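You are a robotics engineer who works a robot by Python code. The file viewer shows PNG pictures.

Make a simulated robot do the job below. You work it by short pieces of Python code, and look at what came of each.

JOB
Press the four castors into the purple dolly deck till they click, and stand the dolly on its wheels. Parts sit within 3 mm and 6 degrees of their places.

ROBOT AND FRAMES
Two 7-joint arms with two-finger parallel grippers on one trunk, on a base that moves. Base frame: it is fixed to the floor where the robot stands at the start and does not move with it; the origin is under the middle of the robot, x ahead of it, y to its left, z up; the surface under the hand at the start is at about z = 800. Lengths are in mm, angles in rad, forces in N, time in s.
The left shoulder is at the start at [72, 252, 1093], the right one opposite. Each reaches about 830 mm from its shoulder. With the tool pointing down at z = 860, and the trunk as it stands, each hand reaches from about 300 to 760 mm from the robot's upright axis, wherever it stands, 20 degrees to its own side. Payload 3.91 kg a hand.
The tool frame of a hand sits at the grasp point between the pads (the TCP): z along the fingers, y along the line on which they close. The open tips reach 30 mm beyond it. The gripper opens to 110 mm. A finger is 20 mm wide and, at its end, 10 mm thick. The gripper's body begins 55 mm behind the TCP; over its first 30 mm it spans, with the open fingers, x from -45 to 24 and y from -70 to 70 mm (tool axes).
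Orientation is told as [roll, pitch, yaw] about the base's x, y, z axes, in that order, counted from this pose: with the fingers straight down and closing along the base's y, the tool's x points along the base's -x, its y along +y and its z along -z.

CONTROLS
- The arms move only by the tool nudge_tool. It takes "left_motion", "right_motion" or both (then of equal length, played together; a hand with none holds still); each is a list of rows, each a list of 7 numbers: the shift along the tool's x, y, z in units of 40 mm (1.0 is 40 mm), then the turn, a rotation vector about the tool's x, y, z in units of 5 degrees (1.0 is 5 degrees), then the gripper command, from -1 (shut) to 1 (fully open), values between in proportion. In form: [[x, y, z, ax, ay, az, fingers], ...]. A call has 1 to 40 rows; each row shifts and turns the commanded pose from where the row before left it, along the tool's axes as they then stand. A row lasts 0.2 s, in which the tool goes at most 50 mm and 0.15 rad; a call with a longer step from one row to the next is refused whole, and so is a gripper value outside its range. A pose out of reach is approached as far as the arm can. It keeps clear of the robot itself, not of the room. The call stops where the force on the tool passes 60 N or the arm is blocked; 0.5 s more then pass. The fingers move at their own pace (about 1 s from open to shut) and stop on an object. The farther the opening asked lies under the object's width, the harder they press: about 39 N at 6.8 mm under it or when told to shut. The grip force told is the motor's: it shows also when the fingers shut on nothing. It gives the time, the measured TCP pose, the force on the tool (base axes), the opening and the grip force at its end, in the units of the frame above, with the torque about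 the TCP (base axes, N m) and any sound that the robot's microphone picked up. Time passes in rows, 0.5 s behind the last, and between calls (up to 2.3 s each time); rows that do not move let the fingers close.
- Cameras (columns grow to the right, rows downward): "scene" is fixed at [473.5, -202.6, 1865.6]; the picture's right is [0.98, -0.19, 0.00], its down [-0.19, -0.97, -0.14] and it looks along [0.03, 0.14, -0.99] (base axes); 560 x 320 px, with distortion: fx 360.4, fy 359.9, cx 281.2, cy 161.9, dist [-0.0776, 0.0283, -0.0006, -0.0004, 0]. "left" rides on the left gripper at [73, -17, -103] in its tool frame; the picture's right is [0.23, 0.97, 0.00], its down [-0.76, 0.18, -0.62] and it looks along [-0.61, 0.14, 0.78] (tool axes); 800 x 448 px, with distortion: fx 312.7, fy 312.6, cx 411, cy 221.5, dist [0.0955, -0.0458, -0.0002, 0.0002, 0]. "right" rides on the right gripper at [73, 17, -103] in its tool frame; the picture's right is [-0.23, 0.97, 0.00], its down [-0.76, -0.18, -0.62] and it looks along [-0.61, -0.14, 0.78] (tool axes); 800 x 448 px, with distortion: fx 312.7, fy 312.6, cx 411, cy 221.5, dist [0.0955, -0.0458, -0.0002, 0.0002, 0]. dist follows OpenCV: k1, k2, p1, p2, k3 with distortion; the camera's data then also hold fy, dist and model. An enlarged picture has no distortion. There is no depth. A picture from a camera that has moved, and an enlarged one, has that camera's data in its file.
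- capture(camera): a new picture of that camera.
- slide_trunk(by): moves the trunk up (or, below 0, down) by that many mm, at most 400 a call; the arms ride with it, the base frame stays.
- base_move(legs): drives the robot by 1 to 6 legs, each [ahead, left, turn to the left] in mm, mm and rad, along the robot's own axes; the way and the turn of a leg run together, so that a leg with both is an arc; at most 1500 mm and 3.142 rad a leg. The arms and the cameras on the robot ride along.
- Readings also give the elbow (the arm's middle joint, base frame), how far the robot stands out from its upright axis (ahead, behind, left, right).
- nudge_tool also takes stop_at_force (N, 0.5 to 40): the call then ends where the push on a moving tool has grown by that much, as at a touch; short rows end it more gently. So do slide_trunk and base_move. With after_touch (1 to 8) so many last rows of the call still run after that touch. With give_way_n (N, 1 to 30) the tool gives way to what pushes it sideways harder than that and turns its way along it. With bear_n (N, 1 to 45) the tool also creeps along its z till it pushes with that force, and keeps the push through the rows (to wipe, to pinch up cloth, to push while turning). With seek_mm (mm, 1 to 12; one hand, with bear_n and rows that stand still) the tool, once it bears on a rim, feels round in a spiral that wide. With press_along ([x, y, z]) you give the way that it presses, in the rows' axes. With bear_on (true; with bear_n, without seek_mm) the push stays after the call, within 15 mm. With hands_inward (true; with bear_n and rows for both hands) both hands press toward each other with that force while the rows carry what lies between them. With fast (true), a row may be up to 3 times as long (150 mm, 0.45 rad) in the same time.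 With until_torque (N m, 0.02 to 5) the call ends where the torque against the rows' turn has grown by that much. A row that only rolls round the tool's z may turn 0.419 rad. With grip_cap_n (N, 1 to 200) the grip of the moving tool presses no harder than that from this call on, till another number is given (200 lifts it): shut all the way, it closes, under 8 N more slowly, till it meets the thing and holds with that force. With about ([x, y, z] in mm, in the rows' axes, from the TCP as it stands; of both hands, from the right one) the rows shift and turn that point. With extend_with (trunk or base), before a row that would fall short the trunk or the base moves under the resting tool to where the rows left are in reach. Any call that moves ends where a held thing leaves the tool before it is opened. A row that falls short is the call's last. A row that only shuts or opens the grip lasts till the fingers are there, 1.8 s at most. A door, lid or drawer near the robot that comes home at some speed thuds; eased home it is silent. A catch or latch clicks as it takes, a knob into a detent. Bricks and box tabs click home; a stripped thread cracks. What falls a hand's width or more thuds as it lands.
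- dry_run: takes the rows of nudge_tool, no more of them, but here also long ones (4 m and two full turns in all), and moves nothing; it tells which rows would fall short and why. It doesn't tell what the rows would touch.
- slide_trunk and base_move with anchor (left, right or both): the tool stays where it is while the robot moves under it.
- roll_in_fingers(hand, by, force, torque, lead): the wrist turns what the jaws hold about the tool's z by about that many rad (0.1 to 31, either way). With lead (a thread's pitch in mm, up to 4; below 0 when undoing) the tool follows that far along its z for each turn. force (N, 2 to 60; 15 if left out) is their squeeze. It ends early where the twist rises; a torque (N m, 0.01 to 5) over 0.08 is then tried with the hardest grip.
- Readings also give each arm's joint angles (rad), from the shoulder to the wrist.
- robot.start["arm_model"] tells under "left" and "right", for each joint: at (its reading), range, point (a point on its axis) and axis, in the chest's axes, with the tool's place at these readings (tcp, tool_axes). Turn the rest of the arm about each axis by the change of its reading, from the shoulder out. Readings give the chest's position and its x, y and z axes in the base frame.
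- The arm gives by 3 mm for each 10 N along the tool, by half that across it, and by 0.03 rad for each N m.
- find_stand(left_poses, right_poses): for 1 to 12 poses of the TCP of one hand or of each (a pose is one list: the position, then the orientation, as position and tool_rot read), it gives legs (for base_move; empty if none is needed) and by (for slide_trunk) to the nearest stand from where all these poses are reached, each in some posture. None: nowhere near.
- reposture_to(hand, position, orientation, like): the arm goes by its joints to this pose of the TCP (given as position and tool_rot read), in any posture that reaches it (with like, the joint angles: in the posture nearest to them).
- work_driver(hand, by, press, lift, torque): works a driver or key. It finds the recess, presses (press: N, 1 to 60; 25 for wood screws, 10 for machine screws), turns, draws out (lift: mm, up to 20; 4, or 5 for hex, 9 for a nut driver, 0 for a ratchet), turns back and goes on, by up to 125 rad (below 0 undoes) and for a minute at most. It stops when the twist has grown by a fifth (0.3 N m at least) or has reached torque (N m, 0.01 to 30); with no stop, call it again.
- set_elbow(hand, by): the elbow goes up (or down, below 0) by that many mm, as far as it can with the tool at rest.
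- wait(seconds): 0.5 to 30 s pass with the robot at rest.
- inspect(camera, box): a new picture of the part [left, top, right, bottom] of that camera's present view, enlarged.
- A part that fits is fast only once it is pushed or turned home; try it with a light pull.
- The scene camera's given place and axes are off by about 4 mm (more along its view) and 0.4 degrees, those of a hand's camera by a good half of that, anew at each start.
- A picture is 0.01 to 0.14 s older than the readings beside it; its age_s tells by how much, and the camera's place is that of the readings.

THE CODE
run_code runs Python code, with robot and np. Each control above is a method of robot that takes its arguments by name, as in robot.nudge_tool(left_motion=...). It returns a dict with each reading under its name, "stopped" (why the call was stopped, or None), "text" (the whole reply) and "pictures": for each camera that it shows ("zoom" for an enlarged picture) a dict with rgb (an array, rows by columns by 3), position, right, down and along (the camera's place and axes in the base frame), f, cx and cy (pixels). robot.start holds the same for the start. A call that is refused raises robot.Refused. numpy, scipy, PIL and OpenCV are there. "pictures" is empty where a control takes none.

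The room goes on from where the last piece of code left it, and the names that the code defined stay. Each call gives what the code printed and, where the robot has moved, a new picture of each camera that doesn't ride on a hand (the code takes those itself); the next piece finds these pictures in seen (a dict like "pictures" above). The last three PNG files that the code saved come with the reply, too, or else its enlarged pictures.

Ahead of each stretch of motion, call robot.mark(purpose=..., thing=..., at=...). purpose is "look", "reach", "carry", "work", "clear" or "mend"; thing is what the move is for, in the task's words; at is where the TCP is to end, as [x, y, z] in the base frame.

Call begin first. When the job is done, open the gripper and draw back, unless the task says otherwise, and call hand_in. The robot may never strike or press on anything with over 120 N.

Request:
begin()

```text
The code runs in /workdir/runs/start0.
time_s: 0.0
left_position: [617.7, 112.5, 1018.8]
left_tool_rot: [0.0, 0.001, 0.003]
left_ft_force: [0.3, -0.1, -0.5]
left_torque: [0.04, -0.01, 0.03]
left_gripper_width: 110.0
left_gripper_force: 0.0
left_joint angles: [2.07, 0.232, -1.103, 1.112, 1.328, -1.969, 0.826]
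left_elbow: [403.5, 304.4, 1097.9]
right_position: [376.4, -212.1, 1086.7]
right_tool_rot: [0.0, 0.0, 0.0]
right_ft_force: [0.0, 0.1, -0.2]
right_torque: [0.01, 0.0, 0.0]
right_gripper_width: 109.8
right_gripper_force: 0.0
right_joint angles: [2.213, 0.824, -1.059, 2.15, -1.15, 2.011, -1.7]
right_elbow: [312.4, -480.3, 1133.6]
trunk travel left (down, up): [-357.0, 158.0]
robot x, y, heading: [-1.0, -1.7, 0.002]
stands out: [670.0, 305.0, 383.0, 554.0]
chest position: [56.5, -0.4, 1102.9]
chest axes: [[0.8635, 0.0, -0.5044], [0.0, 1.0, 0.0], [0.5044, 0.0, 0.8635]]
at 0 s; pictures: scene
```

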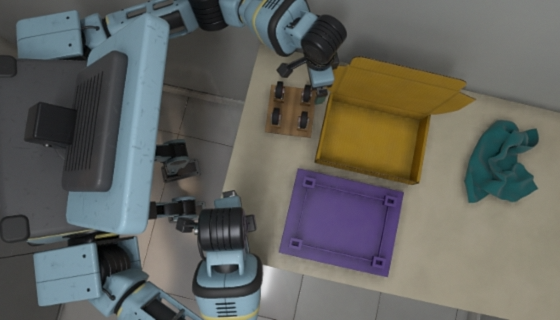

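```python
import numpy as np, cv2
from PIL import Image
print(robot.start.keys())
print(robot.start['arm_model'])
def save(p,name): Image.fromarray(p['rgb']).save(name)
z=robot.inspect(camera='scene',box=[250,70,340,150]); save(z['pictures']['zoom'],'a.png'); print({k:v for k,v in z['pictures']['zoom'].items() if k!='rgb'}, z['pictures']['zoom']['rgb'].shape)
zA=z['pictures']['zoom']
z=robot.inspect(camera='scene',box=[270,155,420,290]); save(z['pictures']['zoom'],'b.png')
zB=z['pictures']['zoom']
c=robot.capture(camera='left'); save(c['pictures']['left'],'c.png')
cL0=c['pictures']['left']
print({k:v for k,v in cL0.items() if k!='rgb'})
print(c['text'])
```

```text
dict_keys(['stopped', 'text', 'time_s', 'left_position', 'left_tool_rot', 'left_ft_force', 'left_torque', 'left_gripper_width', 'left_gripper_force', 'left_joint angles', 'left_elbow', 'right_position', 'right_tool_rot', 'right_ft_force', 'right_torque', 'right_gripper_width', 'right_gripper_force', 'right_joint angles', 'right_elbow', 'trunk travel left (down, up)', 'robot x, y, heading', 'stands out', 'chest position', 'chest axes', 'pictures', 'arm_model'])
{'left': {'at': [2.07048, 0.23265, -1.10287, 1.11212, 1.32837, -1.96803, 0.82537], 'range': [[-1.15192, 2.96706], [-0.40143, 2.56563], [-2.56563, 2.56563], [0.03491, 2.51327], [-2.86234, 2.86234], [-2.00713, 2.00713], [-3.00197, 3.00197]], 'point': [[20.0, 182.0, 0.0], [20.0, 252.0, 0.0], [105.3, 275.0, 46.5], [303.2, 302.7, 170.0], [360.7, 253.9, 239.8], [433.0, 112.6, 375.6], [460.7, 112.5, 328.1]], 'axis': [[0.0, -1.0, 0.0], [-0.4791, 0.0, 0.8778], [-0.8541, -0.2306, -0.4662], [0.5189, -0.4389, -0.7336], [-0.3463, 0.6766, -0.6498], [-0.6342, -0.6793, -0.3693], [-0.5035, 0.0003, 0.864]], 'slides': [False, False, False, False, False, False, False], 'tcp':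 [528.7, 112.5, 211.4], 'tool_axes': [[-0.864, -0.0014, -0.5035], [-0.0011, 1.0, -0.001], [0.5035, -0.0003, -0.864]]}, 'right': {'at': [2.21308, 0.82432, -1.05959, 2.14972, -1.15, 2.00992, -1.70047], 'range': [[-1.15192, 2.96706], [-0.40143, 2.56563], [-2.56563, 2.56563], [0.03491, 2.51327], [-2.86234, 2.86234], [-2.00713, 2.00713], [-3.00197, 3.00197]], 'point': [[20.0, -182.0, 0.0], [20.0, -252.0, 0.0], [74.3, -325.3, 40.6], [207.5, -478.5, 158.6], [213.6, -399.0, 223.5], [189.9, -211.6, 312.5], [217.7, -211.6, 265.1]], 'axis': [[0.0, -1.0, 0.0], [0.599, 0.0, -0.8008], [0.5437, -0.7341, 0.4067], [-0.81, -0.3322, 0.4833], [-0.1136, 0.8974, 0.4263], [-0.856, 0.1294, -0.5005], [0.5048, 0.0003, -0.8632]], 'slides': [False, False, False, False, False, False, False], 'tcp': [285.8, -211.5, 148.5], 'tool_axes': [[-0.8632, 0.0001, -0.5048], [0.0, 1.0, 0.0003], [0.5048, 0.0003, -0.8632]]}}
{'position': array([ 473.5, -202.6, 1865.6]), 'right': array([ 0.9822, -0.1877,  0.    ]), 'down': array([-0.1859, -0.9728, -0.1384]), 'along': array([ 0.026 ,  0.1359, -0.9904]), 'f': 1421.0, 'cx': 225.0, 'cy': 365.2, 'age_s': 0.068} (318, 560, 3)
{'position': array([ 544.7,   95.2, 1120.7]), 'right': array([-2.293e-01,  9.733e-01,  4.000e-04]), 'down': array([0.7613, 0.1792, 0.6231]), 'along': array([ 0.6065,  0.1432, -0.7821]), 'f': 312.7, 'cx': 411.0, 'cy': 221.5, 'fy': 312.6, 'dist': array([ 0.0955, -0.0458, -0.0002,  0.0002,  0.    ]), 'model': 'radial', 'age_s': 0.041}
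taken
at 0 s; pictures: a.png, b.png, c.png
```

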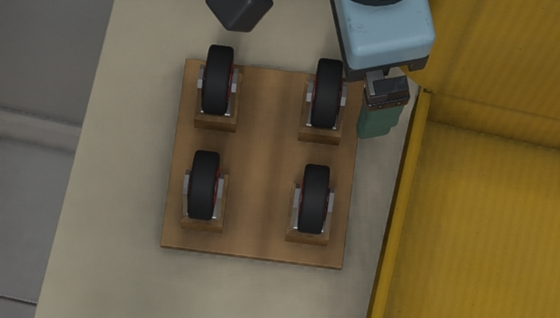

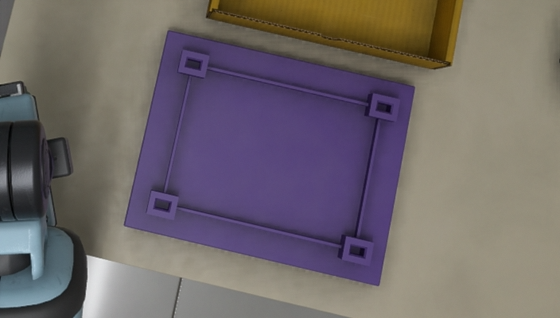

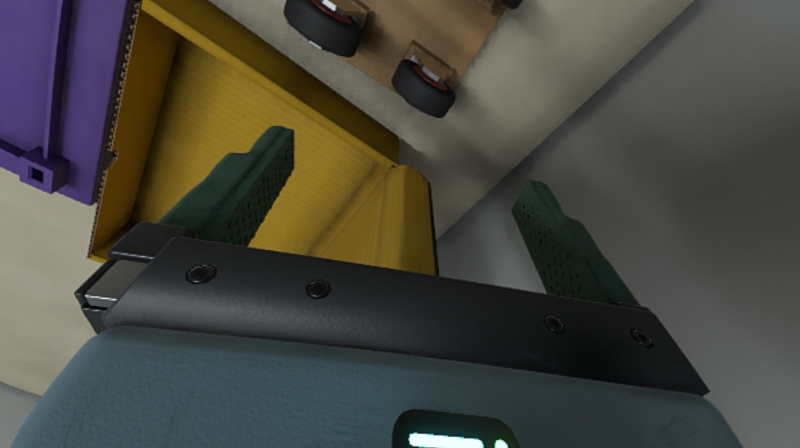

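```python
c=robot.capture(camera='right'); save(c['pictures']['right'],'c.png')
cR0=c['pictures']['right']
z=robot.inspect(camera='left',box=[270,0,530,140]); save(z['pictures']['zoom'],'a.png'); zL=z['pictures']['zoom']
z=robot.inspect(camera='left',box=[0,110,150,220]); save(z['pictures']['zoom'],'b.png'); zL2=z['pictures']['zoom']
S0=robot.start['pictures']['scene']
print({k:v for k,v in S0.items() if k!='rgb'})
print({k:v for k,v in zL.items() if k!='rgb'},zL['rgb'].shape)
```

```text
{'position': array([ 473.5, -202.6, 1865.6]), 'right': array([ 0.9822, -0.1877,  0.    ]), 'down': array([-0.1859, -0.9728, -0.1384]), 'along': array([ 0.026 ,  0.1359, -0.9904]), 'f': 360.4, 'cx': 281.2, 'cy': 161.9, 'fy': 359.9, 'dist': array([-0.0776,  0.0283, -0.0006, -0.0004,  0.    ]), 'model': 'radial', 'age_s': 0.068}
{'position': array([ 544.7,   95.2, 1120.7]), 'right': array([-2.293e-01,  9.733e-01,  4.000e-04]), 'down': array([0.7613, 0.1792, 0.6231]), 'along': array([ 0.6065,  0.1432, -0.7821]), 'f': 981.3, 'cx': 433.0, 'cy': 685.1, 'age_s': 0.041} (448, 800, 3)
at 0 s; pictures: c.png, a.png, b.png
```

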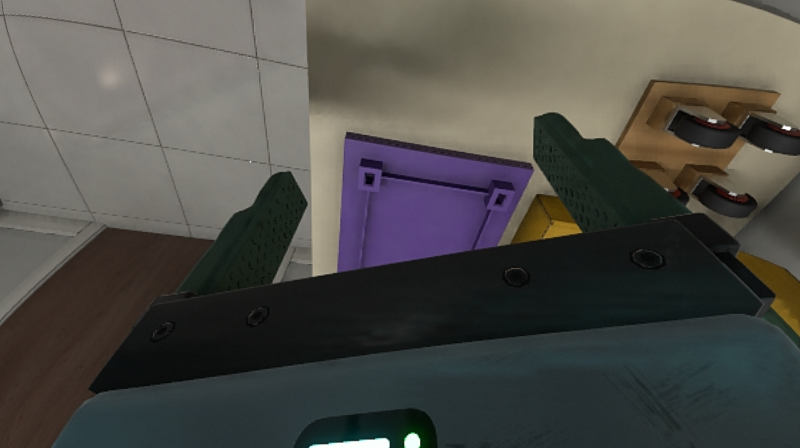

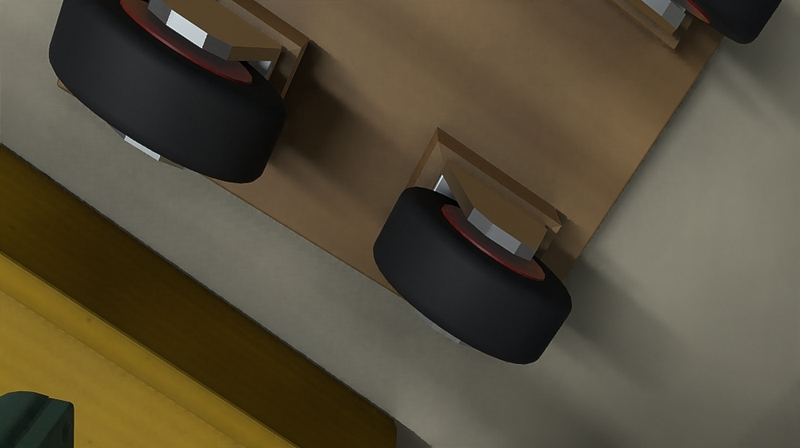

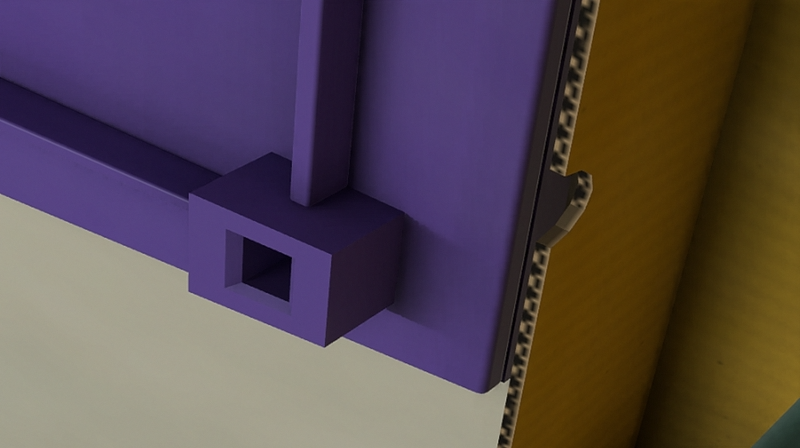

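```python
z=robot.inspect(camera='right',box=[630,65,800,165]); save(z['pictures']['zoom'],'a.png'); zR1=z['pictures']['zoom']
z=robot.inspect(camera='right',box=[330,120,550,240]); save(z['pictures']['zoom'],'b.png'); zR2=z['pictures']['zoom']
z=robot.inspect(camera='right',box=[625,140,785,230]); save(z['pictures']['zoom'],'c.png'); zR3=z['pictures']['zoom']
```

```text
at 0 s; pictures: a.png, b.png, c.png
```

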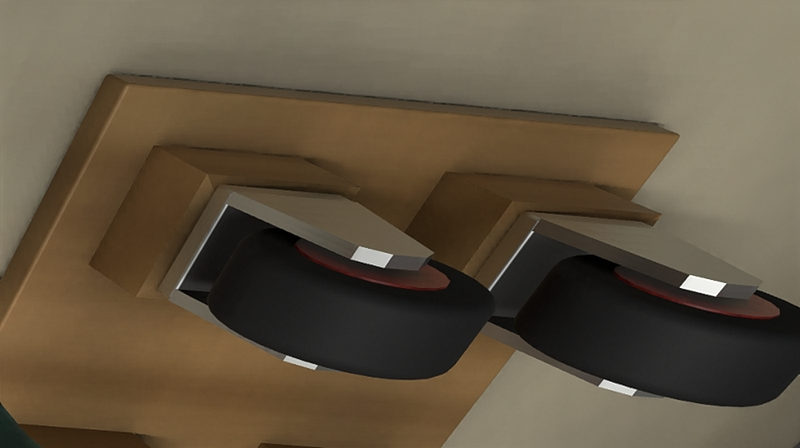

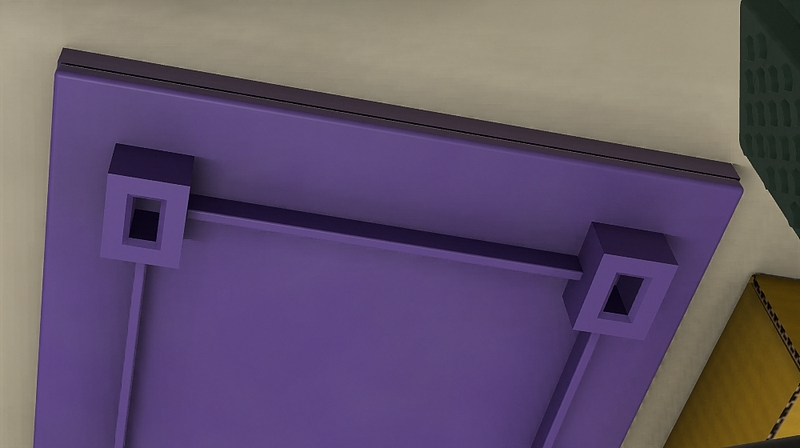

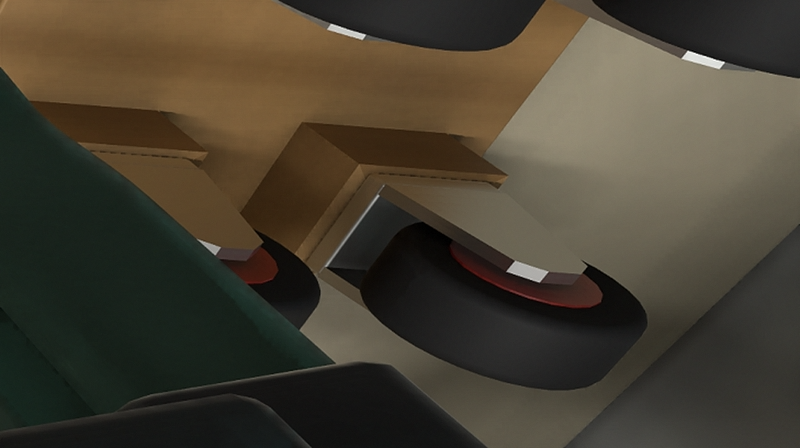

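```python
def ray(p,u,v):
    f=p['f']; fy=p.get('fy',f)
    if 'dist' in p and p['dist'] is not None:
        K=np.array([[f,0,p['cx']],[0,fy,p['cy']],[0,0,1.]])
        xy=cv2.undistortPointsIter(np.array([[[u,v]]],float),K,np.array(p['dist'],float),None,None,(3,100,1e-9))[0,0]
    else: xy=np.array([(u-p['cx'])/f,(v-p['cy'])/fy])
    d=xy[0]*np.array(p['right'])+xy[1]*np.array(p['down'])+np.array(p['along'])
    return np.array(p['position'],float), d/np.linalg.norm(d)
def atz(p,u,v,z):
    o,d=ray(p,u,v); return o+d*(z-o[2])/d[2]
def tri(*obs):
    A=np.zeros((3,3));b=np.zeros(3);rs=[]
    for p,u,v in obs:
        o,d=ray(p,u,v);M=np.eye(3)-np.outer(d,d);A+=M;b+=M@o;rs.append((o,M))
    X=np.linalg.solve(A,b); return X,[round(float(np.linalg.norm(M@(X-o))),1) for o,M in rs]
def proj(p,X):
    X=np.atleast_2d(np.array(X,float))-np.array(p['position'])
    c=np.stack([X@p['right'],X@p['down'],X@p['along']],1)
    f=p['f']; fy=p.get('fy',f)
    K=np.array([[f,0,p['cx']],[0,fy,p['cy']],[0,0,1.]])
    d=np.array(p['dist'],float) if p.get('dist') is not None else np.zeros(5)
    return cv2.projectPoints(c,np.zeros(3),np.zeros(3),K,d)[0][:,0]
np.set_printoptions(precision=2,suppress=True)
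def up(p,name,s=2,box=None):
    im=Image.fromarray(p['rgb'])
    if box: im=im.crop(box)
    im.resize((im.width*s,im.height*s),Image.BICUBIC).save(name)
zs={}
for n,b in dict(s1=[285,165,345,199],s2=[365,182,425,216],s3=[270,226,330,260],s4=[352,245,412,279],h1=[262,76,332,116],h2=[258,102,328,142]).items():
    zs[n]=robot.inspect(camera='scene',box=b)['pictures']['zoom']
im=np.vstack([np.hstack([zs['s1']['rgb'][:316],zs['s2']['rgb'][:316]]),np.hstack([zs['s3']['rgb'][:316],zs['s4']['rgb'][:316]])])
Image.fromarray(im).save('a.png')
print([ (n,z['rgb'].shape) for n,z in zs.items()])
up(zs['h1'],'b.png');up(zs['h2'],'c.png')
```

```text
[('s1', (318, 560, 3)), ('s2', (318, 560, 3)), ('s3', (318, 560, 3)), ('s4', (318, 560, 3)), ('h1', (318, 560, 3)), ('h2', (318, 560, 3))]
at 0 s; pictures: a.png, b.png, c.png
```

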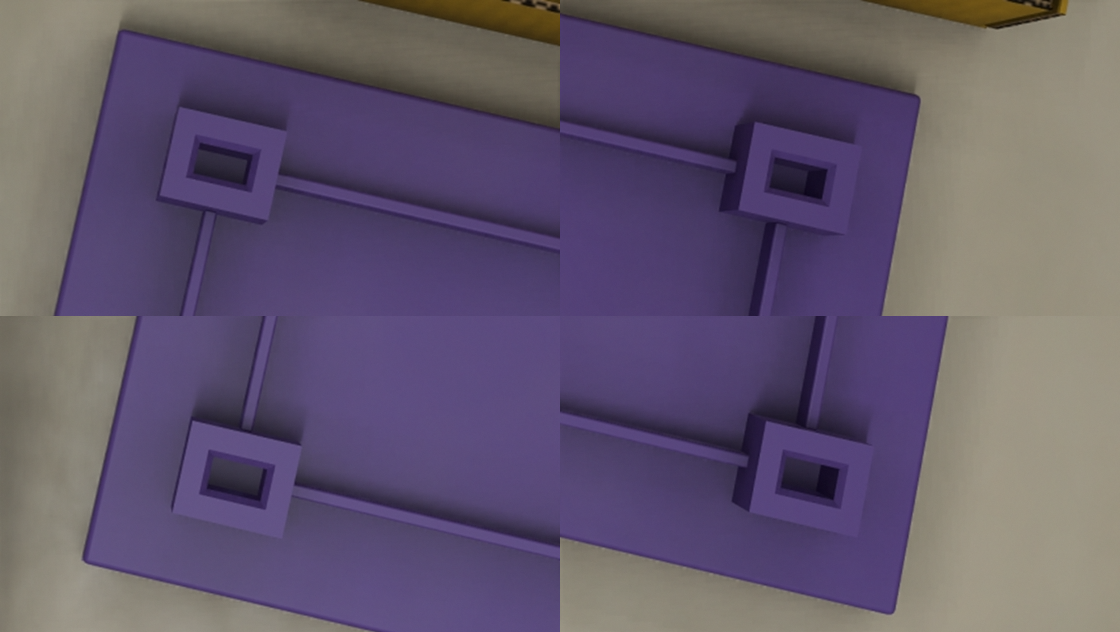

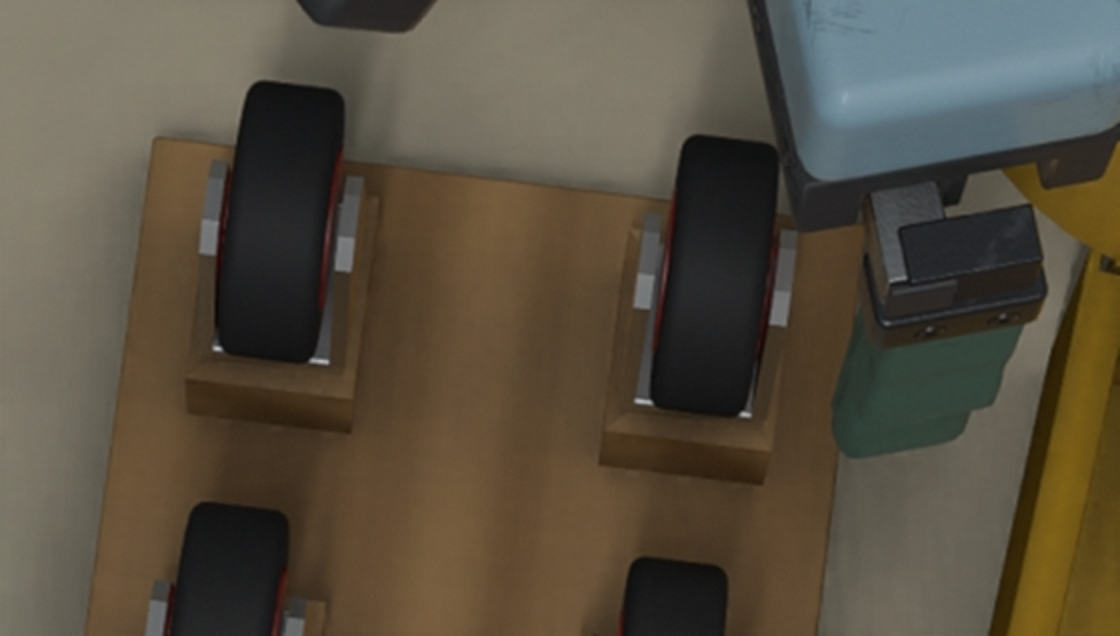

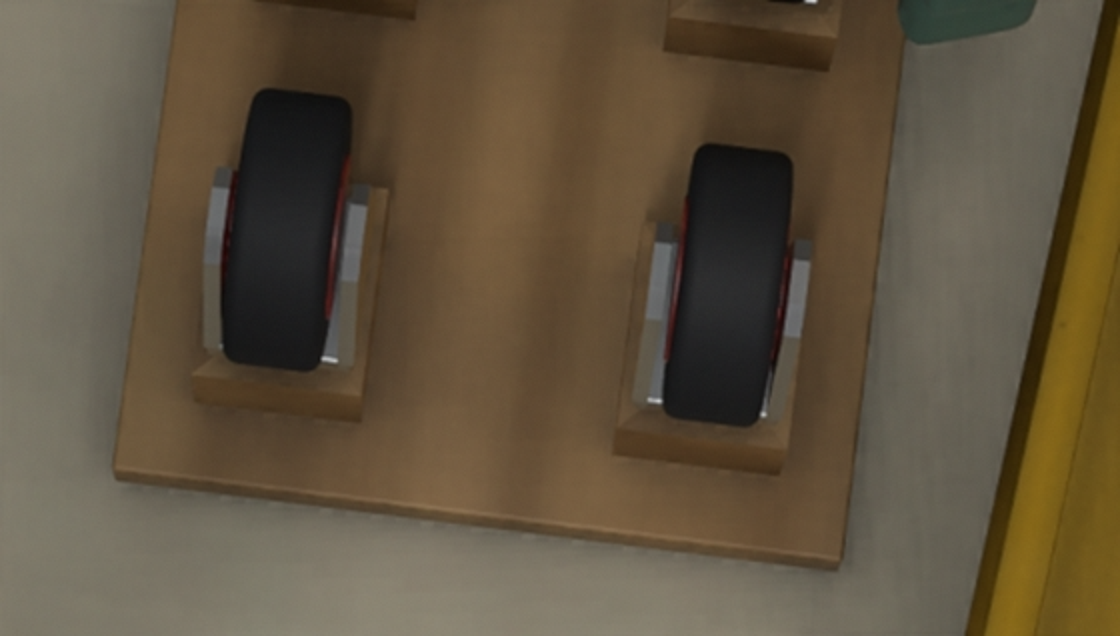

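```python
s1=[(180,107),(287,131),(267,220),(158,196)]
r1=[(678,265),(646,340),(571,330),(601,253)]
s3=[(193,104),(301,130),(282,221),(173,195)]
r3=[(191,186),(178,269),(99,258),(108,173)]
s2=[(195,122),(301,146),(283,234),(176,211)]
l2=[(332,254),(325,347),(188,291),(189,195)]
s4=[(207,104),(314,129),(296,220),(189,195)]
for n,s,r,p in [('s1',s1,r1,zR2),('s3',s3,r3,zR2),('s2',s2,l2,zL2)]:
    for a,b in zip(s,r): print(n,*tri((zs[n],*a),(p,*b)))
for n,s in [('s1',s1),('s2',s2),('s3',s3),('s4',s4)]:
    P=np.array([atz(zs[n],*a,835) for a in s]); print(n,P.mean(0),P[1]-P[0],P[0]-P[3])
print('deck corners')
print(*tri((zs['s1'],121,30),(zR2,742,186)))
print(*tri((zs['s3'],84,560-316),(zR2,56,72)))
print(*tri((zs['s2'],920-560,96),(zL2,486,392)))
for n,a in [('s1',(121,30)),('s2',(360,96)),('s3',(84,244)),('s4',(334,297))]: print(atz(zs[n],*a,815))
print('holder')
print(*tri((zs['h2'],114/2,468/2),(zR1,128,83)))
print(*tri((zs['h1'],154/2,138/2),(zR1,680,134)))
print('boss top -x-y',*tri((zs['h2'],192/2,376/2),(zR1,208,174)))
print('boss top +x-y',*tri((zs['h2'],362/2,395/2),(zR1,138,296)))
print('boss bot -x-y',*tri((zs['h2'],194/2,402/2),(zR1,157,146)))
print('fork top -x',*tri((zs['h2'],213/2,247/2),(zR1,371,257)))
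print('fork top +x',*tri((zs['h2'],351/2,263/2),(zR1,301,361)))
print('fork top -x',*tri((zs['h1'],208/2,238/2),(zR1,702,286)))
print('fork top +x',*tri((zs['h1'],345/2,254/2),(zR1,618,387)))
print('fork top -x',*tri((zs['h1'],644/2,291/2),(zR3,527,272),(zL,507,243)))
print('fork top -x',*tri((zs['h2'],658/2,302/2),(zL,187,28)))
```

```text
s1 [ 557.28 -113.37  836.72] [2.0, 2.0]
s1 [ 588.14 -126.63  837.89] [2.3, 2.3]
s1 [ 576.88 -153.12  837.72] [1.5, 1.5]
s1 [ 545.47 -139.64  836.88] [1.4, 1.4]
s3 [ 486.85 -275.77  834.15] [1.1, 1.1]
s3 [ 517.61 -289.49  836.08] [1.1, 1.1]
s3 [ 506.56 -315.37  836.28] [0.6, 0.6]
s3 [ 475.62 -301.75  834.04] [0.7, 0.7]
s2 [ 780.5  -211.19  837.25] [3.1, 3.1]
s2 [ 811.39 -224.49  837.69] [3.3, 3.3]
s2 [ 799.62 -250.08  838.09] [3.4, 3.4]
s2 [ 768.94 -236.87  837.8 ] [3.8, 3.8]
s1 [ 567.47 -134.84  835.  ] [ 30.99 -13.5    0.  ] [12.06 25.71  0.  ]
s2 [ 787.76 -232.21  835.  ] [ 30.93 -13.55   0.  ] [12.15 25.92  0.  ]
s3 [ 496.39 -296.44  835.  ] [ 30.82 -13.8    0.  ] [11.15 25.47  0.  ]
s4 [ 717.16 -393.79  835.  ] [ 31.02 -13.64   0.  ] [11.63 25.78  0.  ]
deck corners
[545.57 -83.62 811.66] [2.2, 2.2]
[ 445.71 -313.52  810.54] [0.6, 0.6]
[ 841.26 -212.96  813.9 ] [3.2, 3.2]
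[546.   -86.07 815.  ]
[ 838.   -214.58  815.  ]
[ 445.56 -313.58  815.  ]
[ 738.12 -442.7   815.  ]
holder
[468.54  45.13 806.3 ] [2.8, 2.8]
[514.1  185.77 808.12] [3.1, 3.1]
boss top -x-y [486.03  54.19 830.08] [2.9, 2.9]
boss top +x-y [516.64  45.04 829.26] [2.9, 2.9]
boss bot -x-y [485.85  54.27 809.02] [2.8, 2.8]
fork top -x [493.63  66.39 871.43] [2.6, 2.6]
fork top +x [517.71  58.72 871.45] [2.3, 2.3]
fork top -x [517.96 141.64 872.55] [2.8, 2.8]
fork top +x [542.07 134.05 872.4 ] [2.7, 2.7]
fork top -x [599.69 123.8  865.42] [6.8, 2.5, 5.6]
fork top -x [576.84  45.13 849.38] [2.7, 2.7]
at 0 s; pictures: none, as the robot has not moved
```

```python
zb=robot.inspect(camera='scene',box=[290,40,500,190])['pictures']['zoom']; up(zb,'a.png')
zc=robot.inspect(camera='scene',box=[100,80,320,290])['pictures']['zoom']; up(zc,'b.png')
up(S0,'c.png',2)
th=np.radians(-23.8); ex=np.array([np.cos(th),np.sin(th),0]); ey=np.array([-np.sin(th),np.cos(th),0]); ez=np.array([0,0,1.])
def T(X): X=np.array(X); return np.array([X@ex,X@ey,X[2]])
for uv in [(258,52),(224,188),(266,265),(400,294),(520,318),(475,93),(558,110)]: print(uv,atz(S0,*uv,800),T(atz(S0,*uv,800)))
# fork outline on its -x plate
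hx=np.array([np.cos(np.radians(-18)),np.sin(np.radians(-18)),0]); hy=np.cross(ez,hx)
def onplane(p,u,v,P,n):
    o,d=ray(p,u,v); return o+d*((np.array(P)-o)@n)/(d@n)
P0=atz(zR1,371,257,871.5)-1.5*hx
for uv in [(232,191),(345,197),(357,247),(393,254),(433,258)]:
    X=onplane(zR1,*uv,P0,hx); print(uv,(X-P0)@hy,X[2])
for uv in [(208,174),(360,189),(138,296)]:
    X=atz(zR1,*uv,830); print(uv,(X-P0)@hx,(X-P0)@hy,X[2])
```

```text
(258, 52) [495.45 300.09 800.  ] [332.21 474.51 800.  ]
(224, 188) [ 320.39 -101.38  800.  ] [334.06  36.53 800.  ]
(266, 265) [ 401.83 -344.03  800.  ] [ 506.49 -152.61  800.  ]
(400, 294) [ 766.37 -500.26  800.  ] [ 903.07 -148.45  800.  ]
(520, 318) [1101.57 -641.93  800.  ] [1266.94 -142.81  800.  ]
(475, 93) [1140.95   44.1   800.  ] [1026.12  500.77  800.  ]
(558, 110) [1395.97  -58.19  800.  ] [1300.74  510.1   800.  ]
(232, 191) -9.49788149731404 835.0198968534123
(345, 197) 22.514688840931857 831.4458137323355
(357, 247) -3.3253676244973844 870.0848329131742
(393, 254) 3.209186946259024 872.8238878846378
(433, 258) 12.510155658807108 873.1660105097067
(208, 174) -2.114985731963241 -13.680597608812876 830.0
(360, 189) -1.8209517816355567 26.300550676206935 830.0
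(138, 296) 29.632957891344454 -13.417103425120732 830.0
at 0 s; pictures: a.png, b.png, c.png
```

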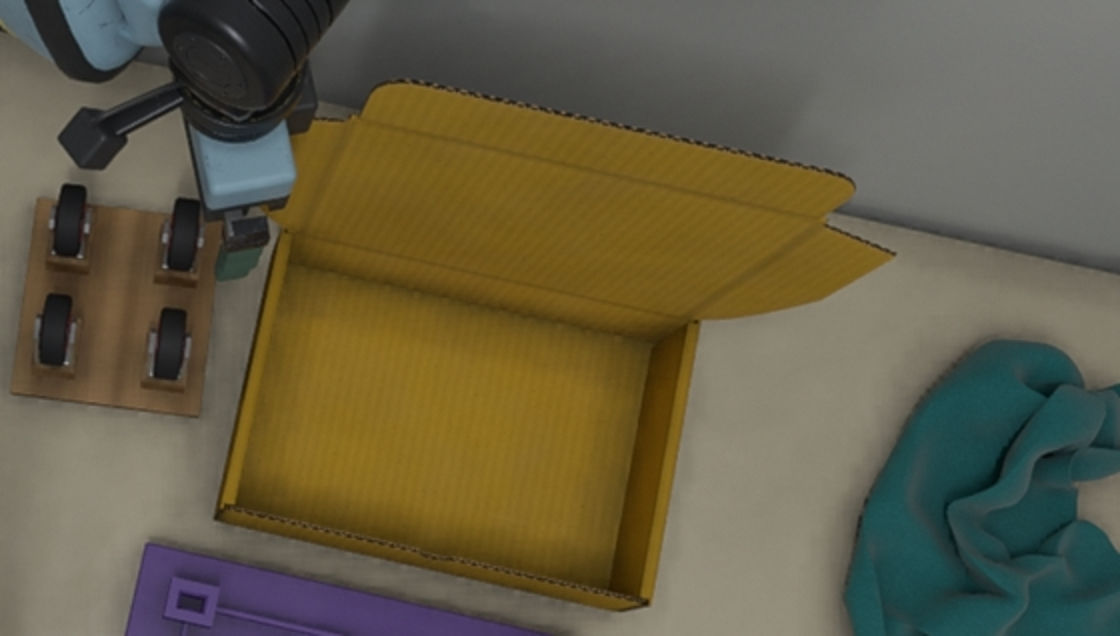

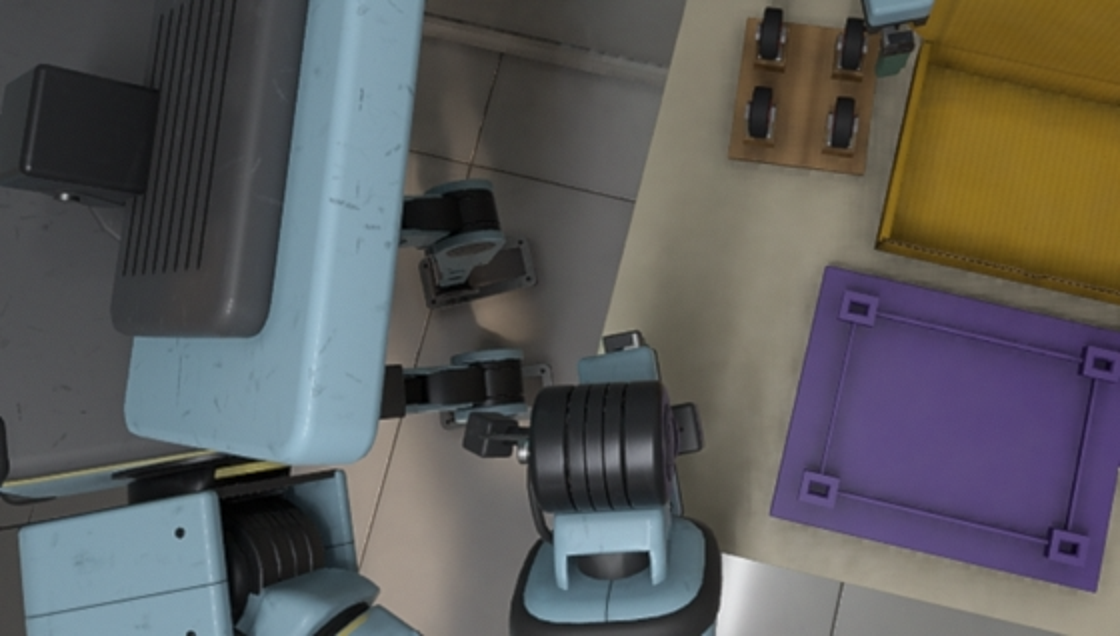

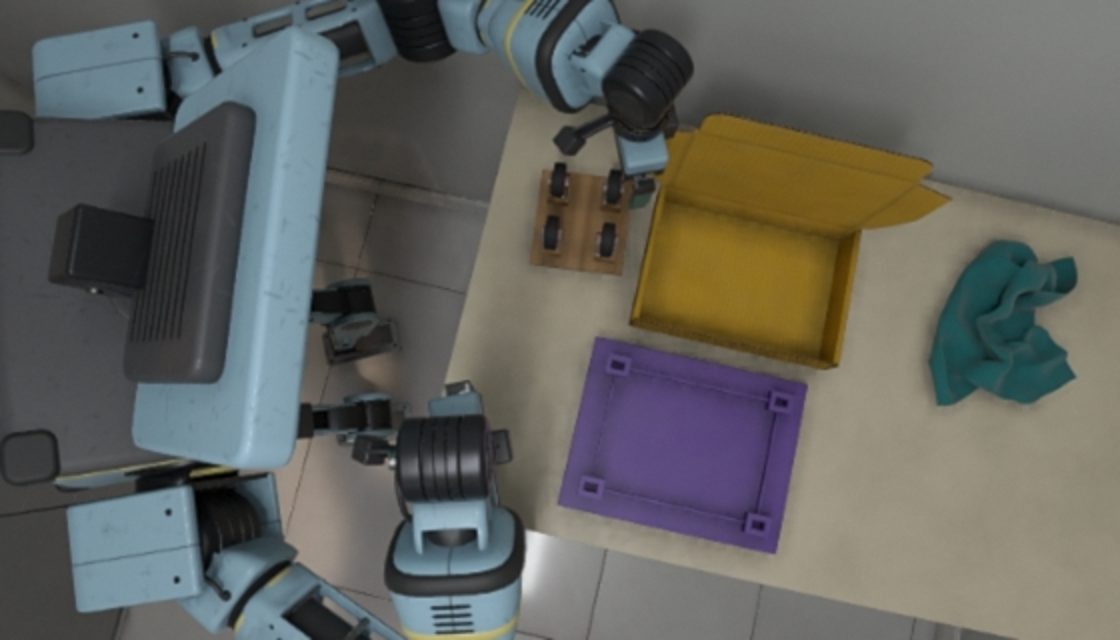

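```python
from scipy.spatial.transform import Rotation as Rot
from scipy.optimize import least_squares
print('wall',T(atz(zc,425/2,34/2,0)),T(atz(zc,665/2,88/2,0)))
print('box near right corner top',*tri((zb,221/2,505/2),(zR2,752,275)), T(tri((zb,221/2,505/2),(zR2,752,275))[0]))
print('box near left corner top',*tri((zb,286/2,233/2),(cL0,396,166)), T(tri((zb,286/2,233/2),(cL0,396,166))[0]))
R0=np.diag([-1.,1,-1])
def rot(rpy): return Rot.from_euler('xyz',rpy).as_matrix()@R0
def rpy(R): return Rot.from_matrix(R@R0.T).as_euler('xyz')
def Rz(a): return Rot.from_euler('z',a).as_matrix()
def B(x,y,z): return x*ex+y*ey+z*ez
AM=robot.start['arm_model']
def fk(h,q,cp,cR):
    m=AM[h]; R=np.eye(3); t=np.zeros(3); pts=[]
    for i in range(7):
        p=np.array(m['point'][i]); a=np.array(m['axis'][i]); a=a/np.linalg.norm(a)
        pts.append(cp+cR@(R@p+t))
        Ri=Rot.from_rotvec(a*(q[i]-m['at'][i])).as_matrix()
        t=t+R@(p-Ri@p); R=R@Ri
    return cp+cR@(R@np.array(m['tcp'])+t), cR@R@np.array(m['tool_axes']).T, np.array(pts)
cp0=np.array(robot.start['chest position']); cR_0=np.array(robot.start['chest axes']).T
for h in ('left','right'): print(fk(h,robot.start[h+'_joint angles'],cp0,cR_0))
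def ik(h,P,R,q0,cp,cR,w=0.5):
    rg=np.array(AM[h]['range']); mid=rg.mean(1); half=(rg[:,1]-rg[:,0])/2
    def f(q):
        p,r,_=fk(h,q,cp,cR)
        return np.r_[p-P,200*Rot.from_matrix(r@R.T).as_rotvec(),w*(q-q0),2*w*((q-mid)/half)**5]
    s=least_squares(f,np.clip(q0,rg[:,0]+1e-3,rg[:,1]-1e-3),bounds=(rg[:,0],rg[:,1]))
    return s.x,np.linalg.norm(s.fun[:6]),fk(h,s.x,cp,cR)[2]
cas=[np.array([505.7,62.6,0])+6.5*hy,np.array([530,137.8,0])+6.5*hy]
cas+= [cas[0]+83*hx,cas[1]+83*hx]
soc=[np.array(v) for v in [(567,-133.5,0),(789,-231.5,0),(496.5,-295.8,0),(717.5,-393.5,0)]]
print([T(c) for c in cas],[T(s) for s in soc])
lp=[[c[0],c[1],870,0,0,np.radians(72)] for c in cas]+[[s[0],s[1],875,0,0,th] for s in soc]
print(robot.find_stand(left_poses=[list(map(float,p)) for p in lp])['text'])
print(robot.find_stand(right_poses=[list(map(float,p)) for p in lp])['text'])
def stand(xp,yp,hd):
    return B(xp,yp,0)+Rz(hd)@cp0, Rz(hd)@cR_0
for st in [(140,-190,np.radians(-28)),(110,-180,np.radians(-38))]:
    cp,cR=stand(*st); print(st,B(st[0],st[1],0))
    for yw in (72,-108):
      q=np.array(robot.start['left_joint angles'])
      for p in lp[::-1]:
        R=rot([0,0,np.radians(yw) if p[5]>0 else p[5]])
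        q,e,pts=ik('left',np.array(p[:3]),R,q,cp,cR); print(T(p[:3]),q,round(e,1),T(pts[3]))
```

```text
wall [-255.04  497.28    0.  ] [195.1  496.96   0.  ]
box near right corner top [608.37 -66.58 782.01] [1.6, 1.6] [583.51 184.59 782.01]
box near left corner top [685.72 111.48 854.79] [3.9, 3.9] [582.42 378.72 854.79]
(array([ 619.47,  111.95, 1018.46]), array([[-1., -0., -0.],
       [-0.,  1.,  0.],
       [ 0.,  0., -1.]]), array([[  73.77,  181.6 , 1092.81],
       [  73.77,  251.6 , 1092.81],
       [ 170.89,  274.54, 1089.89],
       [ 404.1 ,  302.08, 1096.6 ],
       [ 488.95,  253.23, 1127.81],
       [ 619.84,  111.85, 1208.52],
       [ 619.75,  111.81, 1153.53]]))
(array([ 378.1 , -211.98, 1087.07]), array([[-1.,  0.,  0.],
       [-0.,  1., -0.],
       [-0., -0., -1.]]), array([[  73.77, -182.4 , 1092.81],
       [  73.77, -252.4 , 1092.81],
       [ 141.16, -325.68, 1100.48],
       [ 315.74, -478.83, 1135.19],
       [ 353.67, -399.32, 1188.19],
       [ 377.95, -211.92, 1277.05],
       [ 378.06, -211.97, 1222.1 ]]))
[array([436.78, 267.82,   0.  ]), array([428.66, 346.43,   0.  ]), array([519.35, 276.2 ,   0.  ]), array([511.24, 354.81,   0.  ])] [array([572.66, 106.66,   0.  ]), array([815.32, 106.58,   0.  ]), array([573.65, -70.28,   0.  ]), array([815.28, -70.49,   0.  ])]
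legs: [[0.0, -75.0, 0.0], [0.0, 0.0, -1.571]]
by: 0.0
legs: [[150.0, 75.0, 0.0], [0.0, 0.0, 0.262]]
by: 0.0
(140, -190, np.float64(-0.4886921905584123)) [  51.42 -230.34    0.  ]
[815.28 -70.49 875.  ] [ 1.99  0.31 -1.42  0.94  1.42 -1.6   0.7 ] 0.0 [ 561.02  104.49 1060.72]
[573.65 -70.28 875.  ] [ 2.07  0.72 -1.63  2.12  1.51 -1.52  1.48] 0.0 [ 515.42  232.31 1082.97]
[815.32 106.58 875.  ] [ 2.08  0.66 -1.64  1.03  1.6  -1.5   0.45] 0.0 [ 526.48  213.38 1086.44]
[572.66 106.66 875.  ] [ 2.09  1.25 -1.65  2.2   1.51 -1.5   1.02] 0.0 [ 386.57  351.78 1088.93]
[511.24 354.81 870.  ] [ 1.96  1.81 -1.56  1.94  1.56 -1.44  1.88] 0.0 [ 207.01  388.69 1099.81]
[519.35 276.2  870.  ] [ 1.88  1.73 -1.49  2.13  1.53 -1.44  2.15] 0.0 [ 235.06  389.61 1100.07]
[428.66 346.43 870.  ] [ 1.8   2.06 -1.51  2.17  1.58 -1.33  1.85] 0.0 [ 129.78  371.12 1133.11]
[436.78 267.82 870.  ] [ 1.73  1.98 -1.43  2.37  1.53 -1.33  2.15] 0.0 [ 158.58  378.84 1134.65]
[815.28 -70.49 875.  ] [ 1.99  0.31 -1.42  0.94  1.42 -1.6   0.7 ] 0.0 [ 561.02  104.49 1060.72]
[573.65 -70.28 875.  ] [ 2.07  0.72 -1.63  2.12  1.51 -1.52  1.48] 0.0 [ 515.42  232.31 1082.97]
[815.32 106.58 875.  ] [ 2.08  0.66 -1.64  1.03  1.6  -1.5   0.45] 0.0 [ 526.48  213.38 1086.44]
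[572.66 106.66 875.  ] [ 2.09  1.25 -1.65  2.2   1.51 -1.5   1.02] 0.0 [ 386.57  351.78 1088.93]
[511.24 354.81 870.  ] [ 1.96  1.81 -1.56  1.95  1.56 -1.44 -1.26] 0.0 [ 206.98  388.68 1100.18]
[519.35 276.2  870.  ] [ 1.88  1.73 -1.48  2.13  1.53 -1.44 -0.99] 0.0 [ 235.02  389.6  1100.32]
[428.66 346.43 870.  ] [ 1.8   2.06 -1.5   2.17  1.58 -1.33 -1.29] 0.0 [ 129.81  371.07 1133.58]
[436.78 267.82 870.  ] [ 1.73  1.98 -1.43  2.37  1.53 -1.33 -0.99] 0.0 [ 158.66  378.77 1135.32]
(110, -180, np.float64(-0.6632251157578453)) [  28.01 -209.08    0.  ]
[815.28 -70.49 875.  ] [ 1.97  0.54 -1.41  1.05  1.43 -1.6   0.74] 0.0 [ 568.56  114.95 1060.19]
[573.65 -70.28 875.  ] [ 2.04  0.93 -1.6   2.17  1.5  -1.53  1.49] 0.0 [ 519.55  233.27 1079.22]
[815.32 106.58 875.  ] [ 2.07  0.88 -1.62  1.11  1.59 -1.5   0.47] 0.0 [ 528.69  219.41 1085.2 ]
[572.66 106.66 875.  ] [ 2.03  1.48 -1.59  2.23  1.51 -1.5   1.  ] 0.0 [ 383.15  349.25 1087.76]
[511.24 354.81 870.  ] [ 1.9   2.02 -1.56  1.95  1.59 -1.38  1.85] 0.0 [ 208.59  377.35 1116.42]
[519.35 276.2  870.  ] [ 1.81  1.95 -1.47  2.14  1.57 -1.36  2.12] 0.0 [ 235.01  378.53 1123.  ]
[428.66 346.43 870.  ] [ 1.77  2.27 -1.56  2.16  1.61 -1.25  1.81] 0.0 [ 135.18  355.83 1155.21]
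[436.78 267.82 870.  ] [ 1.72  2.2  -1.5   2.37  1.55 -1.25  2.1 ] 0.0 [ 159.91  362.79 1158.06]
[815.28 -70.49 875.  ] [ 1.97  0.54 -1.41  1.05  1.43 -1.6   0.74] 0.0 [ 568.56  114.95 1060.19]
[573.65 -70.28 875.  ] [ 2.04  0.93 -1.6   2.17  1.5  -1.53  1.49] 0.0 [ 519.55  233.27 1079.22]
[815.32 106.58 875.  ] [ 2.07  0.88 -1.62  1.11  1.59 -1.5   0.47] 0.0 [ 528.69  219.41 1085.2 ]
[572.66 106.66 875.  ] [ 2.03  1.48 -1.59  2.23  1.51 -1.5   1.  ] 0.0 [ 383.15  349.25 1087.76]
[511.24 354.81 870.  ] [ 1.91  2.02 -1.56  1.95  1.59 -1.39 -1.3 ] 0.0 [ 208.27  377.41 1115.09]
[519.35 276.2  870.  ] [ 1.81  1.95 -1.48  2.14  1.57 -1.37 -1.02] 0.0 [ 234.78  378.59 1122.19]
[428.66 346.43 870.  ] [ 1.77  2.27 -1.56  2.16  1.61 -1.25 -1.34] 0.0 [ 134.81  355.88 1154.31]
[436.78 267.82 870.  ] [ 1.72  2.2  -1.5   2.37  1.55 -1.25 -1.04] 0.0 [ 159.73  362.81 1157.73]
at 0 s; pictures: scene
```

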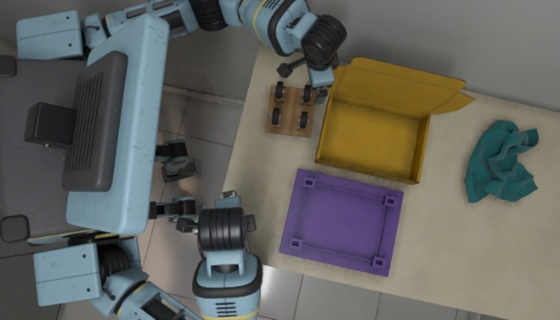

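```python
zf=robot.inspect(camera='left',box=[290,150,530,290])['pictures']['zoom']; save(zf,'a.png')
zg=robot.inspect(camera='scene',box=[300,50,370,110])['pictures']['zoom']; up(zg,'b.png')
zh=robot.inspect(camera='right',box=[680,220,800,340])['pictures']['zoom']; save(zh,'c.png')
for z in (860,900,940,980,1020,1060):
    print(z,T(atz(cL0,430,183,z)),T(atz(cL0,437,272,z)),'| far flap',T(atz(zb,895/2,255/2,z)),T(atz(zb,825/2,225/2,z)),'near hinge top',T(atz(zb,358/2,117/2,z)))
```

```text
860 [576.5  418.11 860.  ] [669.43 504.94 860.  ] | far flap [1002.31  453.33  860.  ] [950.86 463.97 860.  ] near hinge top [613.67 468.35 860.  ]
900 [558.62 401.05 900.  ] [637.29 474.55 900.  ] | far flap [982.92 435.52 900.  ] [933.52 445.74 900.  ] near hinge top [609.75 449.95 900.  ]
940 [540.74 383.99 940.  ] [605.15 444.17 940.  ] | far flap [963.54 417.72 940.  ] [916.19 427.52 940.  ] near hinge top [605.82 431.55 940.  ]
980 [522.86 366.93 980.  ] [573.01 413.79 980.  ] | far flap [944.16 399.91 980.  ] [898.85 409.29 980.  ] near hinge top [601.9  413.15 980.  ]
1020 [ 504.98  349.87 1020.  ] [ 540.87  383.4  1020.  ] | far flap [ 924.77  382.11 1020.  ] [ 881.51  391.06 1020.  ] near hinge top [ 597.97  394.74 1020.  ]
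1060 [ 487.1   332.81 1060.  ] [ 508.73  353.02 1060.  ] | far flap [ 905.39  364.3  1060.  ] [ 864.17  372.83 1060.  ] near hinge top [ 594.05  376.34 1060.  ]
at 0 s; pictures: a.png, b.png, c.png
```

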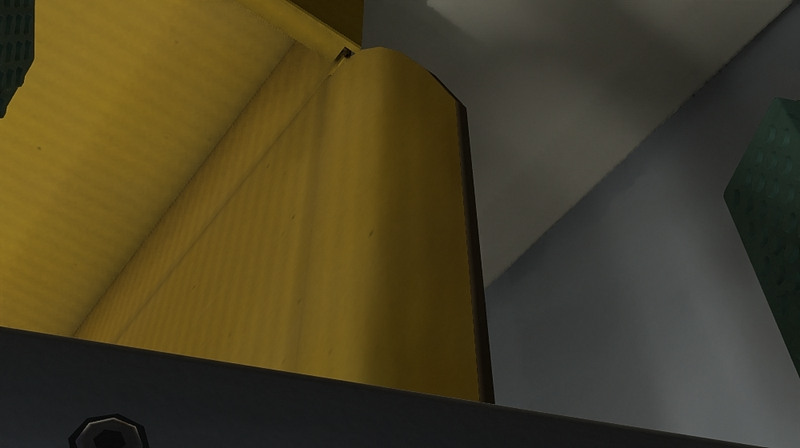

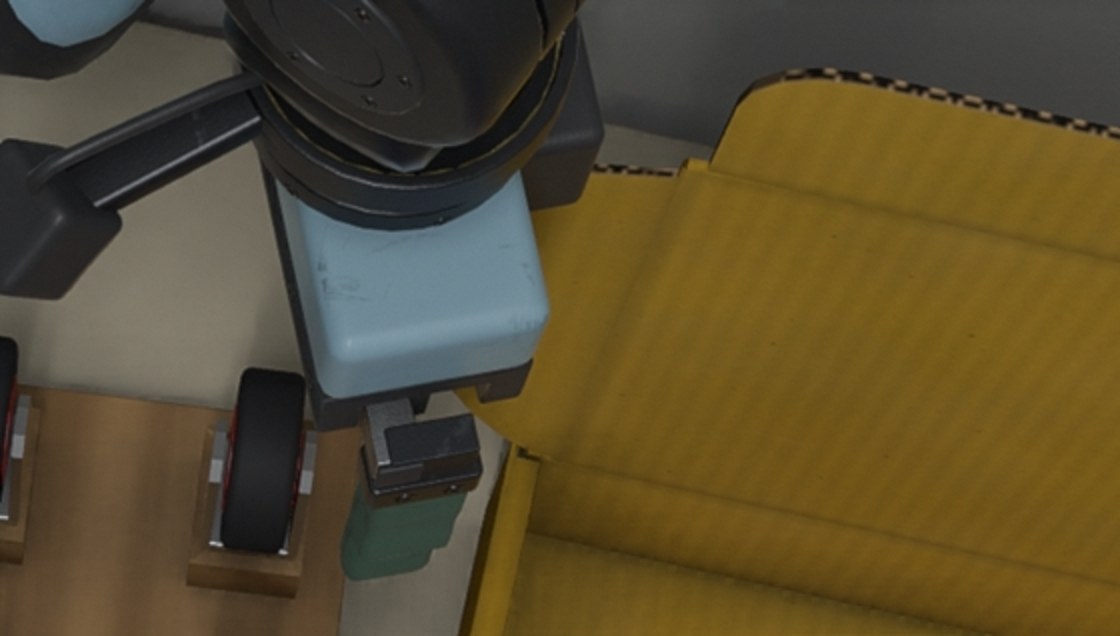

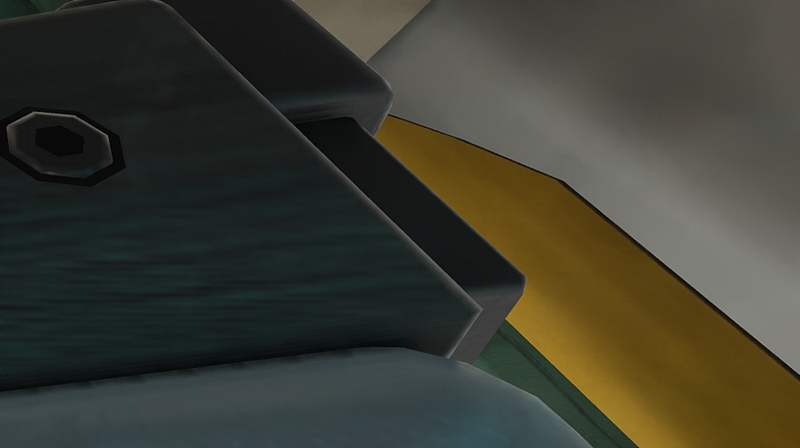

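```python
X,e=tri((zf,467,107),(zh,563,180)); print(T(X),e)
# outer edge: plane from right camera, rays from left
o,d1=ray(zh,563,180); _,d2=ray(zh,799,378); n=np.cross(d1,d2)
for uv in [(467,107),(480,250),(494,402)]: print(T(onplane(zf,*uv,o,n)))
for z in (855,865,875):
    print(z,[T(atz(zb,u/2,v/2,z)) for u,v in [(286,233),(221,505),(648,603),(698,322)]])
```

```text
[534.24 381.03 949.02] [2.3, 2.3]
[529.05 373.53 966.16]
[ 529.68  374.03 1005.25]
[ 530.18  374.45 1034.61]
855 [array([581.6 , 374.59, 855.  ]), array([577.94, 173.7 , 855.  ]), array([877.03, 173.07, 855.  ]), array([877.13, 376.1 , 855.  ])]
865 [array([580.94, 370.94, 865.  ]), array([577.32, 172.03, 865.  ]), array([873.45, 171.41, 865.  ]), array([873.54, 372.44, 865.  ])]
875 [array([580.28, 367.29, 875.  ]), array([576.69, 170.37, 875.  ]), array([869.86, 169.76, 875.  ]), array([869.96, 368.77, 875.  ])]
at 0 s; pictures: none, as the robot has not moved
```

```python
def Rt(yaw,tilt): return rot([0,-np.radians(tilt),np.radians(yaw)])
print(Rt(0,30))
for st in [(140,-232,np.radians(-10)),(135,-250,np.radians(-10))]:
    cp,cR=stand(*st); print(st,B(st[0],st[1],0))
    q=np.array(robot.start['left_joint angles'])
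    for p in lp[::-1]:
      for dz in (0,70):
        R=Rt(72 if p[5]>0 else -23.8,30)
        P=np.array([p[0],p[1],p[2]-15+dz])-15*R[:,2]
        q,e,pts=ik('left',P,R,q,cp,cR); print(T(p[:3]),q,round(e,1),T(pts[3]))
```

```text
[[-0.87  0.    0.5 ]
 [ 0.    1.    0.  ]
 [-0.5   0.   -0.87]]
(140, -232, np.float64(-0.17453292519943295)) [  34.47 -268.77    0.  ]
[815.28 -70.49 875.  ] [ 1.86  0.11 -1.34  1.13  0.91 -1.27  0.78] 0.0 [ 466.73  115.22 1021.29]
[815.28 -70.49 875.  ] [ 2.    0.12 -1.34  1.15  1.03 -1.35  0.78] 0.0 [ 472.62  118.9  1065.78]
[573.65 -70.28 875.  ] [ 1.94  0.5  -1.6   2.22  0.87 -1.52  1.49] 0.0 [ 412.74  232.73 1044.15]
[573.65 -70.28 875.  ] [ 2.18  0.5  -1.6   2.23  1.11 -1.5   1.52] 0.0 [ 415.75  233.22 1117.19]
[815.32 106.58 875.  ] [ 1.98  0.45 -1.54  1.16  1.22 -1.05  0.54] 0.0 [ 425.64  218.01 1057.88]
[815.32 106.58 875.  ] [ 2.08  0.45 -1.48  1.17  1.27 -1.18  0.52] 0.0 [ 426.4   220.08 1088.03]
[572.66 106.66 875.  ] [ 1.88  1.05 -1.51  2.24  0.96 -1.25  1.04] 0.0 [ 269.    340.29 1053.09]
[572.66 106.66 875.  ] [ 2.03  1.05 -1.44  2.26  1.15 -1.35  1.  ] 0.0 [ 271.49  341.75 1084.05]
[511.24 354.81 870.  ] [ 2.06  1.17 -1.7   1.84  1.06 -1.69  2.12] 0.0 [ 234.16  353.6  1082.59]
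[511.24 354.81 870.  ] [ 2.33  1.17 -1.83  1.86  1.19 -1.77  2.07] 0.0 [ 230.37  353.49 1120.85]
[519.35 276.2  870.  ] [ 2.23  1.02 -1.92  1.95  1.18 -1.7   2.37] 0.0 [ 279.45  338.32 1108.2 ]
[519.35 276.2  870.  ] [ 2.44  1.02 -1.96  1.97  1.32 -1.78  2.32] 0.0 [ 271.38  337.1  1147.47]
[428.66 346.43 870.  ] [ 2.21  1.39 -1.89  2.13  1.05 -1.69  2.19] 0.0 [ 160.93  363.98 1093.  ]
[428.66 346.43 870.  ] [ 2.34  1.41 -1.8   2.15  1.16 -1.84  2.11] 0.0 [ 154.4   363.84 1105.96]
[436.78 267.82 870.  ] [ 2.22  1.22 -1.92  2.25  1.13 -1.77  2.46] 0.0 [ 215.04  357.97 1099.63]
[436.78 267.82 870.  ] [ 2.47  1.23 -1.95  2.27  1.3  -1.87  2.41] 0.0 [ 206.73  357.26 1131.55]
(135, -250, np.float64(-0.17453292519943295)) [  22.63 -283.22    0.  ]
[815.28 -70.49 875.  ] [ 1.86  0.13 -1.32  1.12  0.92 -1.26  0.74] 0.0 [ 459.42  105.08 1020.96]
[815.28 -70.49 875.  ] [ 1.99  0.14 -1.33  1.13  1.03 -1.34  0.74] 0.0 [ 465.2   108.75 1064.29]
[573.65 -70.28 875.  ] [ 1.92  0.56 -1.57  2.22  0.87 -1.51  1.43] 0.0 [ 394.93  228.82 1038.2 ]
[573.65 -70.28 875.  ] [ 2.16  0.56 -1.58  2.23  1.1  -1.49  1.46] 0.0 [ 399.38  229.92 1109.41]
[815.32 106.58 875.  ] [ 1.97  0.45 -1.5   1.1   1.23 -1.05  0.47] 0.0 [ 419.42  201.11 1054.38]
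[815.32 106.58 875.  ] [ 2.06  0.46 -1.45  1.12  1.27 -1.17  0.45] 0.0 [ 420.5   203.28 1085.22]
[572.66 106.66 875.  ] [ 1.86  1.08 -1.49  2.21  0.98 -1.22  0.97] 0.0 [ 253.47  326.   1052.55]
[572.66 106.66 875.  ] [ 2.01  1.08 -1.42  2.23  1.17 -1.33  0.93] 0.0 [ 256.06  327.47 1081.22]
[511.24 354.81 870.  ] [ 2.03  1.17 -1.66  1.78  1.05 -1.67  2.06] 0.0 [ 227.98  335.78 1079.33]
[511.24 354.81 870.  ] [ 2.3   1.18 -1.79  1.8   1.17 -1.75  2.01] 0.0 [ 224.69  335.96 1117.06]
[519.35 276.2  870.  ] [ 2.21  1.04 -1.89  1.9   1.16 -1.69  2.31] 0.0 [ 268.84  322.75 1104.45]
[519.35 276.2  870.  ] [ 2.42  1.04 -1.94  1.92  1.29 -1.77  2.26] 0.0 [ 261.55  321.75 1142.65]
[428.66 346.43 870.  ] [ 2.19  1.4  -1.87  2.07  1.04 -1.66  2.13] 0.0 [ 153.69  346.04 1092.09]
[428.66 346.43 870.  ] [ 2.32  1.41 -1.77  2.09  1.14 -1.82  2.05] 0.0 [ 147.51  345.92 1104.25]
[436.78 267.82 870.  ] [ 2.2   1.25 -1.89  2.21  1.11 -1.76  2.39] 0.0 [ 201.57  341.54 1096.64]
[436.78 267.82 870.  ] [ 2.44  1.26 -1.92  2.22  1.27 -1.86  2.34] 0.0 [ 194.1   341.05 1126.08]
at 0 s; pictures: none, as the robot has not moved
```

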